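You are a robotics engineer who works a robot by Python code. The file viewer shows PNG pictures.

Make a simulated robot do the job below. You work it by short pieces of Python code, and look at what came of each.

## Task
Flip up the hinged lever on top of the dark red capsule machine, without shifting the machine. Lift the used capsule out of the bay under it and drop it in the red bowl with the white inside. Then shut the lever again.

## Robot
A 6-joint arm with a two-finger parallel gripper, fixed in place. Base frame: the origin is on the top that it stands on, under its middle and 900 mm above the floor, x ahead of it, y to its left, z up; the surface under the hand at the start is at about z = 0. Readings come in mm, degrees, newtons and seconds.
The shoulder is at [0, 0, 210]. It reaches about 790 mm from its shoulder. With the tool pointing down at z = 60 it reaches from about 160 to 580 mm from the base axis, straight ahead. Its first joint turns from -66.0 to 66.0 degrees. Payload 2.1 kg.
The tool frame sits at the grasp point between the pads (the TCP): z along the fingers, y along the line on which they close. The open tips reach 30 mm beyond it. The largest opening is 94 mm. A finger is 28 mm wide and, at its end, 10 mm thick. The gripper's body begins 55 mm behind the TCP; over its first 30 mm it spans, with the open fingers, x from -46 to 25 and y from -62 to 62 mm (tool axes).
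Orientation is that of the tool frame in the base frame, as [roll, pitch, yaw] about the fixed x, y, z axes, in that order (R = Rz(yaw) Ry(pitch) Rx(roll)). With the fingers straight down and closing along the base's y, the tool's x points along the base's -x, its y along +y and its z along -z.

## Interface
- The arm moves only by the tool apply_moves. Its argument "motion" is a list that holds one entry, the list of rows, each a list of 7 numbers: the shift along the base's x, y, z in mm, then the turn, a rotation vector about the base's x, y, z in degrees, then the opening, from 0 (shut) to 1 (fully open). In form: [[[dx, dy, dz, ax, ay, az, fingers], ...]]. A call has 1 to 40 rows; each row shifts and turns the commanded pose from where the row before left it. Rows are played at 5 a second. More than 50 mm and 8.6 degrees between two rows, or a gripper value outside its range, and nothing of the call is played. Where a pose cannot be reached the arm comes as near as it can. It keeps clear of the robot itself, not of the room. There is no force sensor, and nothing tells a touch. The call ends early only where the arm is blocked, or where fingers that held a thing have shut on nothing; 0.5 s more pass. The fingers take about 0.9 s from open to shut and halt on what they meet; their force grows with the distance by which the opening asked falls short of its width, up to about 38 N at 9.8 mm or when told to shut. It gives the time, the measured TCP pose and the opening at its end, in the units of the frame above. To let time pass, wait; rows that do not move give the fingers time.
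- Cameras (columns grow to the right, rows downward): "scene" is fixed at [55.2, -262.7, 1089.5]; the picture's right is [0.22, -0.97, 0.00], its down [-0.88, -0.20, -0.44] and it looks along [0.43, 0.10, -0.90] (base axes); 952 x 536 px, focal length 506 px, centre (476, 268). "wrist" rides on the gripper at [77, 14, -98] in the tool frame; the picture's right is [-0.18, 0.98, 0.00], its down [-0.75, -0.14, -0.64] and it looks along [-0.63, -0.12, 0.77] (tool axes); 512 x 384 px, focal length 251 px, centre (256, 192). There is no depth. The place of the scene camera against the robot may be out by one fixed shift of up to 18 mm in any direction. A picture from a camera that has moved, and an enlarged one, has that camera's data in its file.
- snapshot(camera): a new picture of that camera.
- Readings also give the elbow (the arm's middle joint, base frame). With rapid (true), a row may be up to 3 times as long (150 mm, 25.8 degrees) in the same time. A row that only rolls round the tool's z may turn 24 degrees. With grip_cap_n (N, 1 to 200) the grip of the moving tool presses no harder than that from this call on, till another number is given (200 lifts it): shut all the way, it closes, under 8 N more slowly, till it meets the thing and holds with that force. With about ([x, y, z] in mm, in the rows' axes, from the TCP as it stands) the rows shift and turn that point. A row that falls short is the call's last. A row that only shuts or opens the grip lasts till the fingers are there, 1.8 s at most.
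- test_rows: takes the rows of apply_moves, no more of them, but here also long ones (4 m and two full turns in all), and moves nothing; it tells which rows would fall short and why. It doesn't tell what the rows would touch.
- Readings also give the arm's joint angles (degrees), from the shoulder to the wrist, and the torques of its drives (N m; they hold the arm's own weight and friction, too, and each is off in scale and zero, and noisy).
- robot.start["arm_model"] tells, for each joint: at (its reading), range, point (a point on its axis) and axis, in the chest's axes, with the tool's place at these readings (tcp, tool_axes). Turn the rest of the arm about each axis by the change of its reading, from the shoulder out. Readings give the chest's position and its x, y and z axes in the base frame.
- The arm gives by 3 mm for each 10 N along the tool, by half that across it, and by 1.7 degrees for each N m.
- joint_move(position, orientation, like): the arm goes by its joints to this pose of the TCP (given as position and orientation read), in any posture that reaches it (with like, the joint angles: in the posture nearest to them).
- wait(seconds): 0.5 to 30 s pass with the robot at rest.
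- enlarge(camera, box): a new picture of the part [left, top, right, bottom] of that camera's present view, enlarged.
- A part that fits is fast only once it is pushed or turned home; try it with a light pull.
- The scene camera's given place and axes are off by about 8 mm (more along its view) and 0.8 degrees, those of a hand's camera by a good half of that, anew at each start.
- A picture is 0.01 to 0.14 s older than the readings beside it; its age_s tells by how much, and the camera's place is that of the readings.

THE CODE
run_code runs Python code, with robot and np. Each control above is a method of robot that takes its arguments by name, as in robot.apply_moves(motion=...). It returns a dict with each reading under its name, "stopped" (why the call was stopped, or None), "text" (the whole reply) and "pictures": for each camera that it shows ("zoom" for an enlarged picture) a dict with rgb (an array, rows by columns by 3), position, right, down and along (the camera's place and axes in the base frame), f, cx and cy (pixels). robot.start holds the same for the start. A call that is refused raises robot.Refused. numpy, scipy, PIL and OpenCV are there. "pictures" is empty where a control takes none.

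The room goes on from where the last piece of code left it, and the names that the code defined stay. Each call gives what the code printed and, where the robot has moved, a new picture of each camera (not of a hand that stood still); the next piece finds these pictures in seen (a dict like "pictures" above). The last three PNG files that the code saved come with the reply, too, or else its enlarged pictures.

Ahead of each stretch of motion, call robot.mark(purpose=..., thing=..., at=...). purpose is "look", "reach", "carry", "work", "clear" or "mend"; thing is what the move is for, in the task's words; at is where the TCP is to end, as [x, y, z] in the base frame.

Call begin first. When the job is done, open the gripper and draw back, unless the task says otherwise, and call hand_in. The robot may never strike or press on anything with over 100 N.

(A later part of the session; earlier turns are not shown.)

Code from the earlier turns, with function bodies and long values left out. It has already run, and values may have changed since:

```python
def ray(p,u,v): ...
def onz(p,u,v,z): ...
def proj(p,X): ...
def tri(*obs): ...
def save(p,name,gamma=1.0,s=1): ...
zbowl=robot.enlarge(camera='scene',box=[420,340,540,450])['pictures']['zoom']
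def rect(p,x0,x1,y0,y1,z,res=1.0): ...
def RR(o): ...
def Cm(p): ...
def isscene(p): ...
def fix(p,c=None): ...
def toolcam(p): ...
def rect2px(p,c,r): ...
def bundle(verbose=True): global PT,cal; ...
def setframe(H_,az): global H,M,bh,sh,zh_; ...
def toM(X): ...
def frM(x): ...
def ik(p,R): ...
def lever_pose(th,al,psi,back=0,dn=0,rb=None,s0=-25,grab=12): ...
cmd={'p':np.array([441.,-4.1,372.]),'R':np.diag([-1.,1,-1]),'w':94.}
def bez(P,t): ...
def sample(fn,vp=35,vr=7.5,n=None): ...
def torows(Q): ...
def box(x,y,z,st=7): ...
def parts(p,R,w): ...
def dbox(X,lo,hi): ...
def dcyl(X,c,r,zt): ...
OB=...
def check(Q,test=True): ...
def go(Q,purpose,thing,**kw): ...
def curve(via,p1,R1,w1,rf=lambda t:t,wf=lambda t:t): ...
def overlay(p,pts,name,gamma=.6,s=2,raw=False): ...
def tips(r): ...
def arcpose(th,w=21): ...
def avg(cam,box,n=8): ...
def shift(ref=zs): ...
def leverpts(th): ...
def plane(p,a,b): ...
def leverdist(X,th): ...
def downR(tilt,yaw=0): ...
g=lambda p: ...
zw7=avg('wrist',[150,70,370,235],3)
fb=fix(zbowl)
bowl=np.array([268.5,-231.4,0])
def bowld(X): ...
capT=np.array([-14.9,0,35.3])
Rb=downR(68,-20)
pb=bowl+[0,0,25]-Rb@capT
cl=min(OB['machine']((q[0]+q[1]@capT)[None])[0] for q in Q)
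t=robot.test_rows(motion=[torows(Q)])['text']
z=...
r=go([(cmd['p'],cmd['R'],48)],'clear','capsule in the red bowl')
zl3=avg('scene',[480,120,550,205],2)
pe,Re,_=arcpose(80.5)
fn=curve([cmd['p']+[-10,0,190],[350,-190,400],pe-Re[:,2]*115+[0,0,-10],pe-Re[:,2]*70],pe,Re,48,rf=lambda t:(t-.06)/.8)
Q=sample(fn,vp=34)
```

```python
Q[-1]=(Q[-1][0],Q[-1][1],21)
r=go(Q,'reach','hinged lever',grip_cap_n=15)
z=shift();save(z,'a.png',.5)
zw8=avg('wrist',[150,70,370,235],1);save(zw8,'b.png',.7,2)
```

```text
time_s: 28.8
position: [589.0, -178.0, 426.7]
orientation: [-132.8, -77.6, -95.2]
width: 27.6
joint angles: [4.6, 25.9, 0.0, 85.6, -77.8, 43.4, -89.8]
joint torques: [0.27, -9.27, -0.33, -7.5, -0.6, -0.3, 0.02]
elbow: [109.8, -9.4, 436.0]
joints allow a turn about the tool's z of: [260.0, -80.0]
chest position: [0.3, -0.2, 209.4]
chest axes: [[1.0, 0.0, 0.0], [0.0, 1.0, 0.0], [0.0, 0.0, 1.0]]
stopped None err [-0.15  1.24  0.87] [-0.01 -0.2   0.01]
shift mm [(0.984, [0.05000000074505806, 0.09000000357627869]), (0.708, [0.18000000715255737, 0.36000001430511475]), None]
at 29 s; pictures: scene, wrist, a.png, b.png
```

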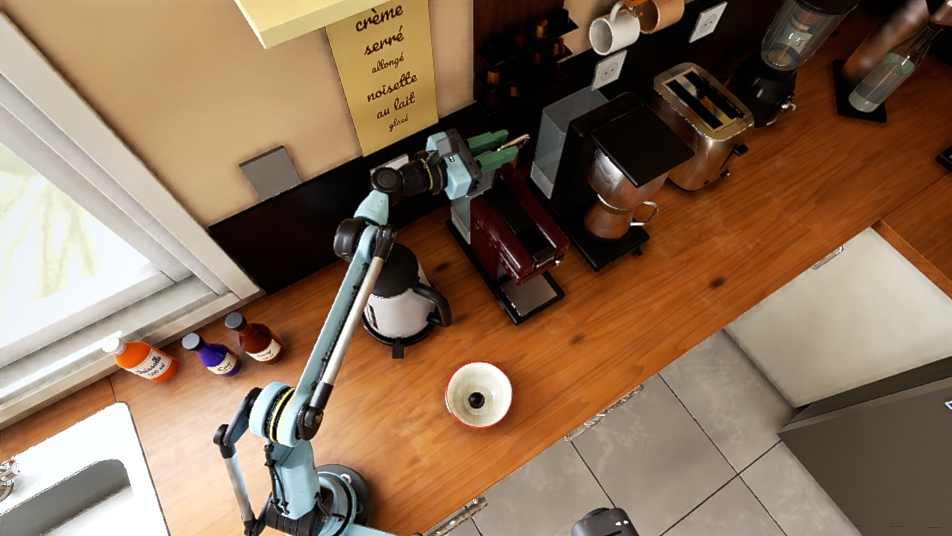

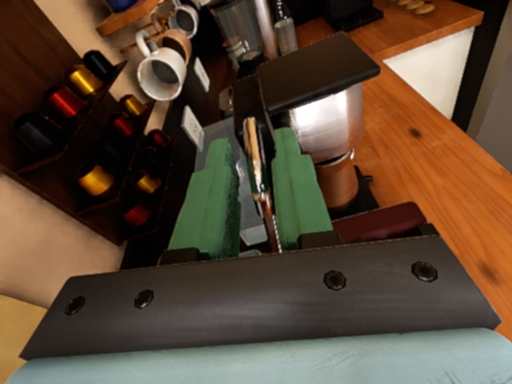

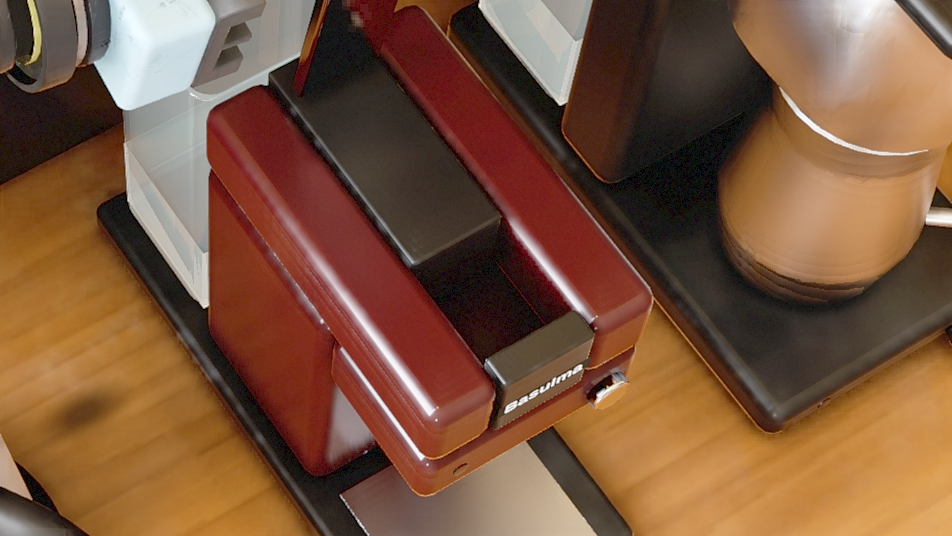

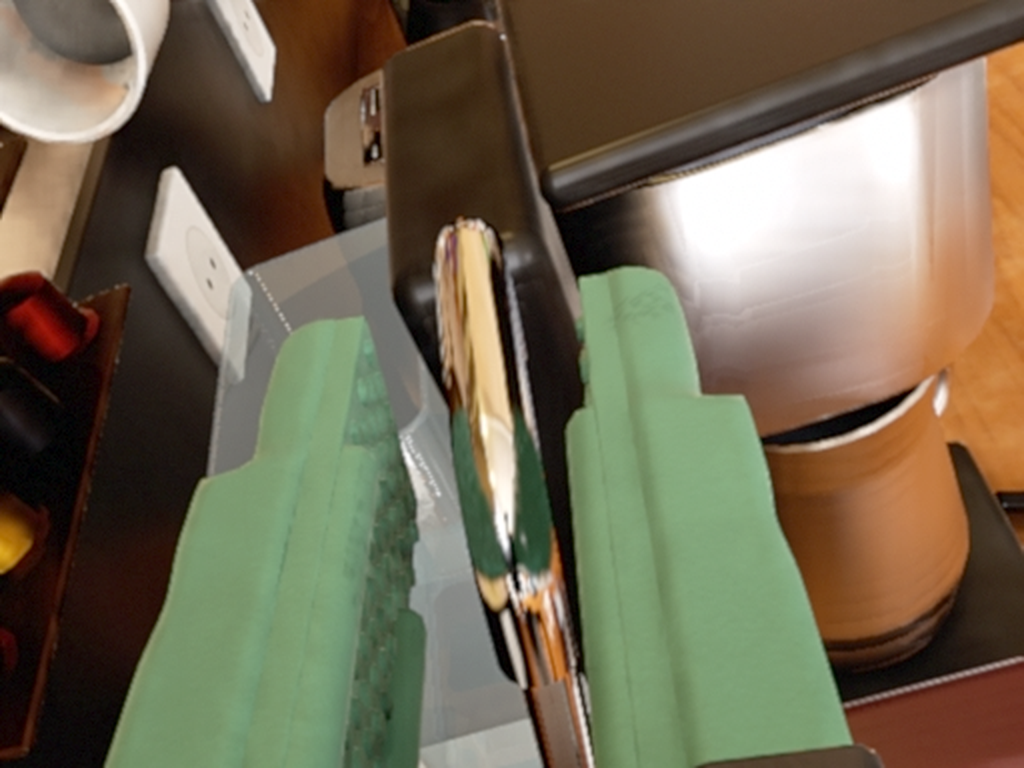

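```python
Q=sample(lambda t:arcpose(80.5-81.5*t),vp=17)
OB.pop('lever');check(Q,test=False)
r=go(Q,'work','hinged lever')
z=shift();save(z,'a.png',.7)
zw9=avg('wrist',[150,70,370,235],1);save(zw9,'b.png',.7,2)
```

```text
18 rows {'kettle': (91.3, 'arm', 17), 'khandle': (44.7, 'body', 17), 'machine': (2.8, 'fing', 17), 'coffee': (151.5, 'fing', 13), 'wall': (112.5, 'body', 0), 'rack': (122.3, 'fing', 0), 'bowl': (140.3, 'body', 17)}
jmin [  5.19  10.5   85.93 -77.23  15.49 -88.73 280.77] jmax [ 29.46  25.06 129.8  -26.27  42.63 -58.82 431.1 ] step [ 1.92  2.85  3.82  5.84  2.6   3.97 11.75]
time_s: 32.9
position: [474.2, -294.2, 241.1]
orientation: [-103.3, 1.1, -126.5]
width: 21.3
joint angles: [29.6, 18.0, 0.0, 129.9, -25.9, 14.8, -62.2]
joint torques: [0.36, -7.0, -0.26, -5.02, -0.02, 0.24, 0.04]
elbow: [69.3, -40.5, 447.9]
joints allow a turn about the tool's z of: [230.0, -110.0]
chest position: [0.3, -0.2, 209.4]
chest axes: [[1.0, 0.0, 0.0001], [0.0, 1.0, 0.0], [-0.0001, 0.0, 1.0]]
stopped None err [-0.87  0.77  0.46] [-0.25 -0.52  0.19]
shift mm [None, (0.996, [-0.019999999552965164, -0.019999999552965164]), (0.592, [-0.10999999940395355, -0.12999999523162842])]
at 33 s; pictures: scene, wrist, a.png, b.png
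```

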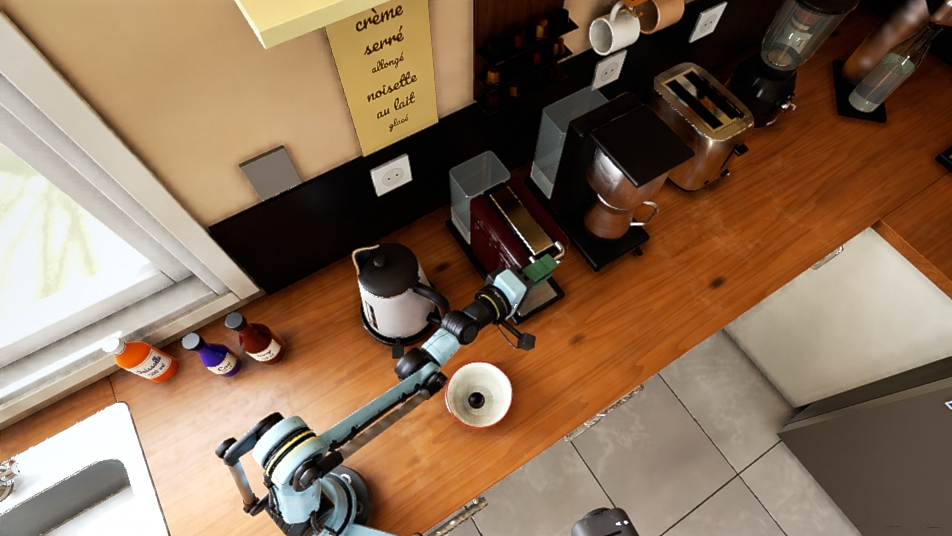

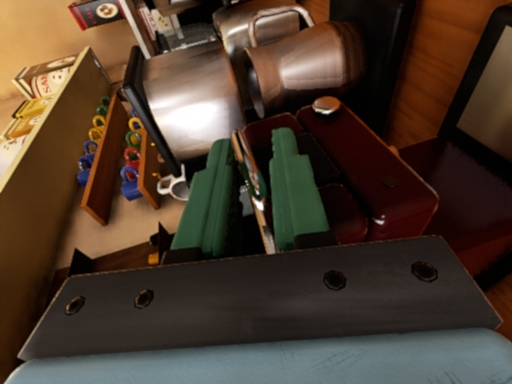

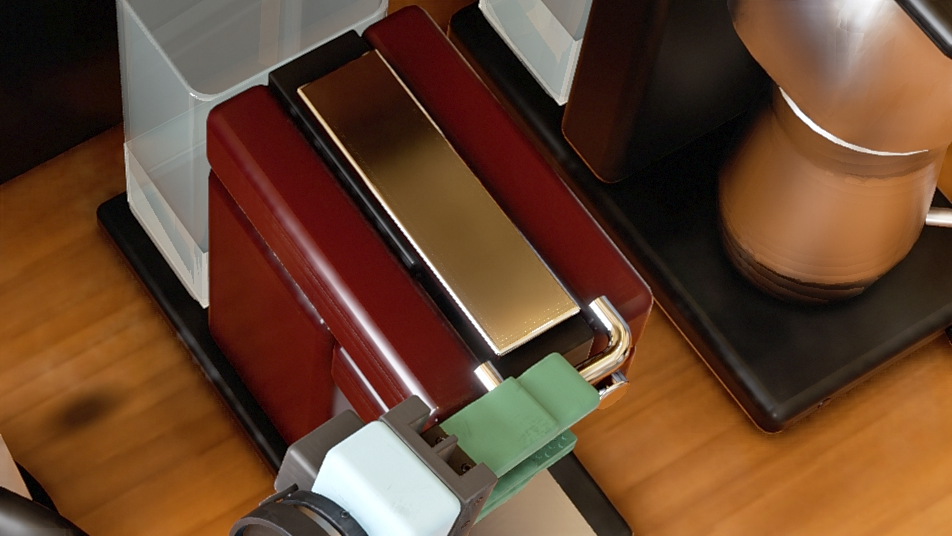

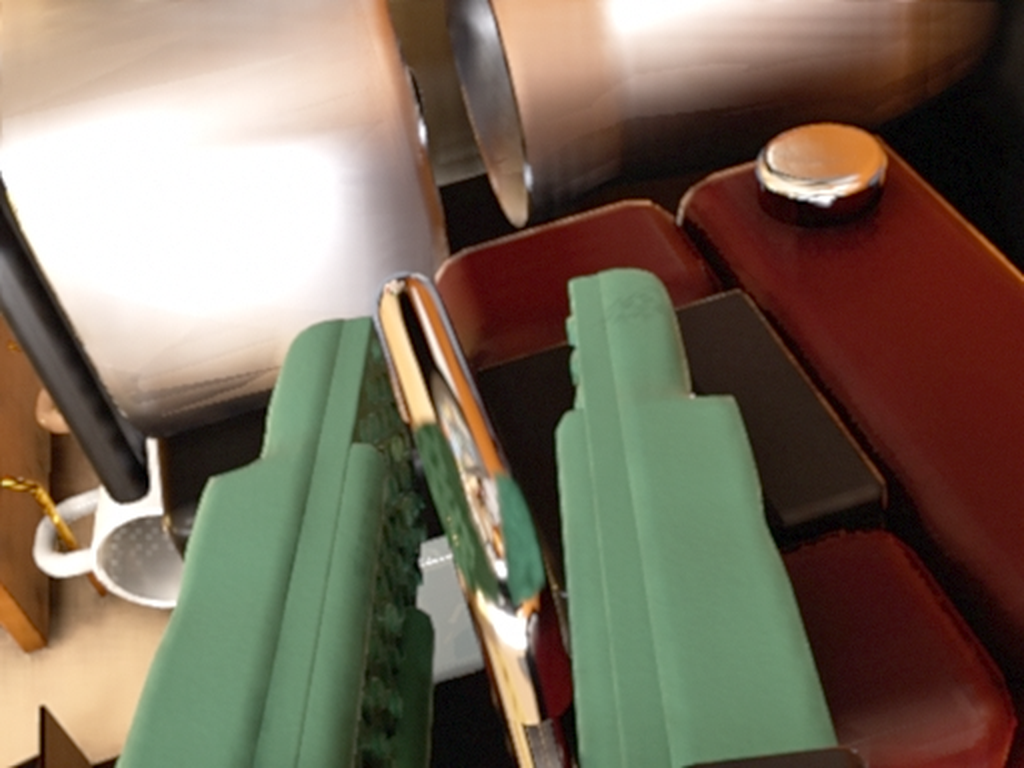

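```python
p0=cmd['p'].copy();Rr=cmd['R'].copy()
f0=curve([p0-Rr[:,2]*55],p0-Rr[:,2]*85+M@[20,0,55],Rr,94)
Q=[(p0,Rr,50)]+sample(lambda t:(*f0(t)[:2],50+44*min(1,t*1.5)),vp=28)
OB['lever']=lambda X:leverdist(X,0)
check(Q)
r=go(Q,'clear','hinged lever')
z=shift();save(z,'a.png',.6)
z=avg('scene',[420,340,540,450],1);save(z,'b.png',1)
```

```text
8 rows {'kettle': (91.3, 'arm', 0), 'khandle': (32.7, 'body', 3), 'machine': (3.0, 'fing', 0), 'coffee': (148.3, 'fing', 0), 'wall': (308.7, 'body', 0), 'rack': (277.3, 'body', 0), 'bowl': (140.3, 'body', 0), 'lever': (12.1, 'fing', 0)}
jmin [ 29.17 -11.44 111.61 -27.21  14.76 -68.47 236.05] jmax [ 31.34  18.12 129.84 -19.88  15.62 -60.88 280.77] step [ 0.73  6.36  5.28  2.41  0.3   2.5  14.3 ]
every row is in reach
time_s: 35.3
position: [394.1, -260.8, 315.2]
orientation: [-103.9, 1.3, -126.6]
width: 92.4
joint angles: [31.6, -11.5, 0.0, 111.5, -18.1, 14.6, -70.2]
joint torques: [0.43, -4.38, -0.35, -7.06, -0.14, -1.2, 0.1]
elbow: [-45.1, 23.5, 457.4]
joints allow a turn about the tool's z of: [240.0, -100.0]
chest position: [0.3, -0.2, 209.4]
chest axes: [[1.0, 0.0, 0.0], [0.0, 1.0, 0.0], [0.0, 0.0, 1.0]]
stopped None err [-0.53 -0.65 -0.8 ] [ 0.27 -0.15  0.1 ]
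shift mm [(0.534, [-9.479999542236328, -13.039999961853027]), (0.995, [-0.029999999329447746, -0.009999999776482582]), (0.588, [-0.1599999964237213, -0.1899999976158142])]
at 35 s; pictures: scene, wrist, a.png, b.png
```

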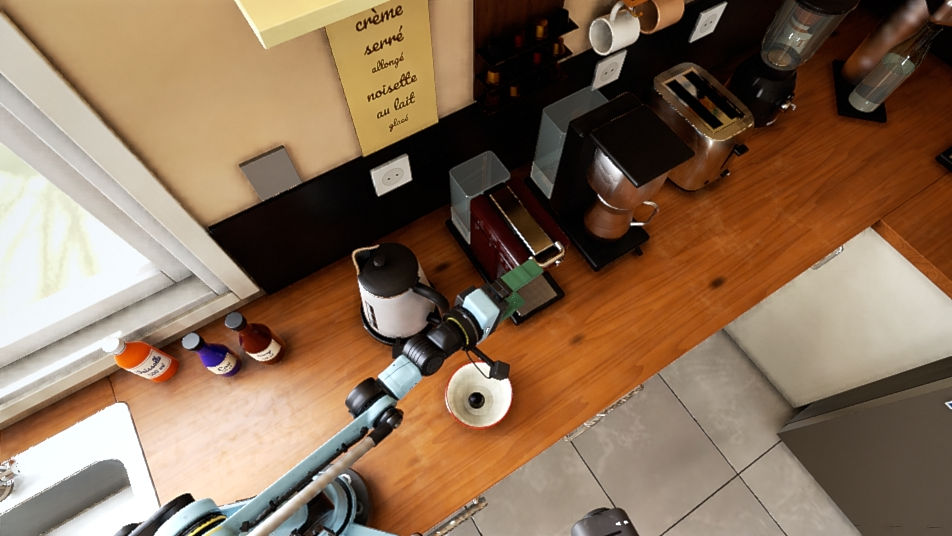

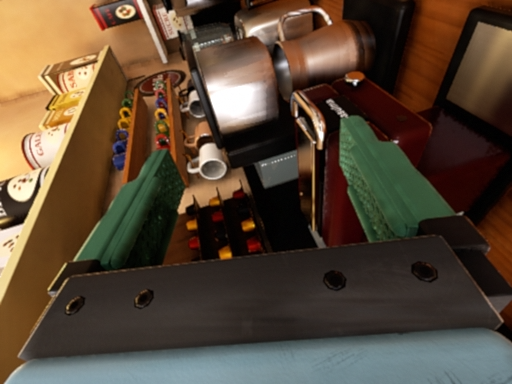

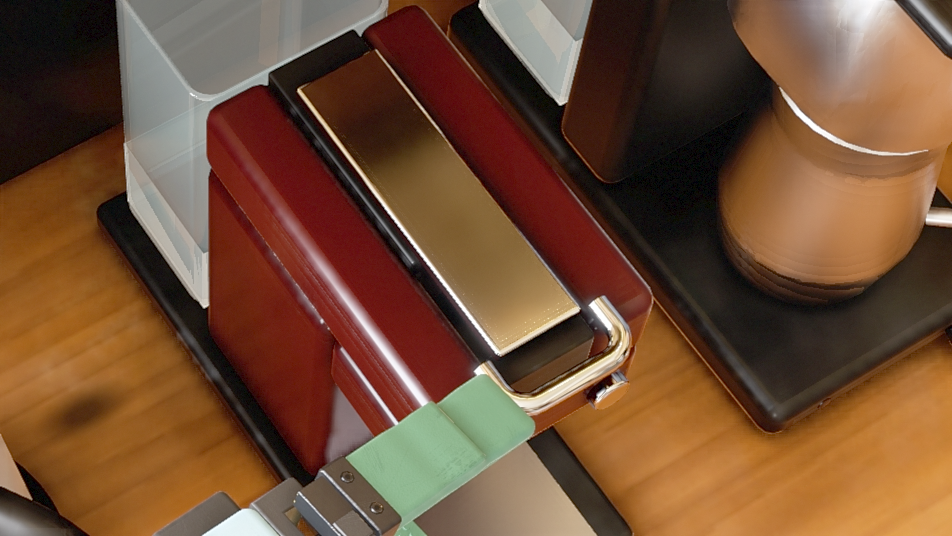

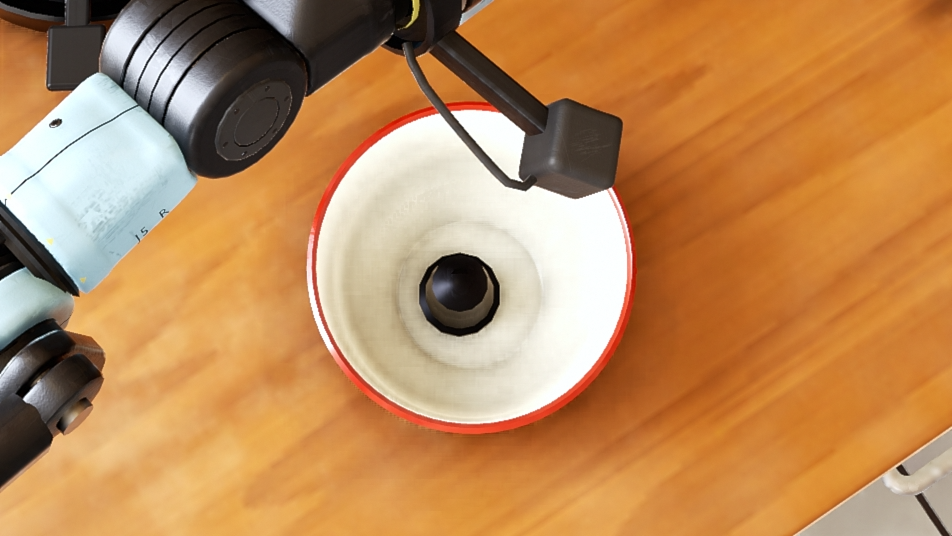

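Request:
hand_in()

```text
Handed in.
```

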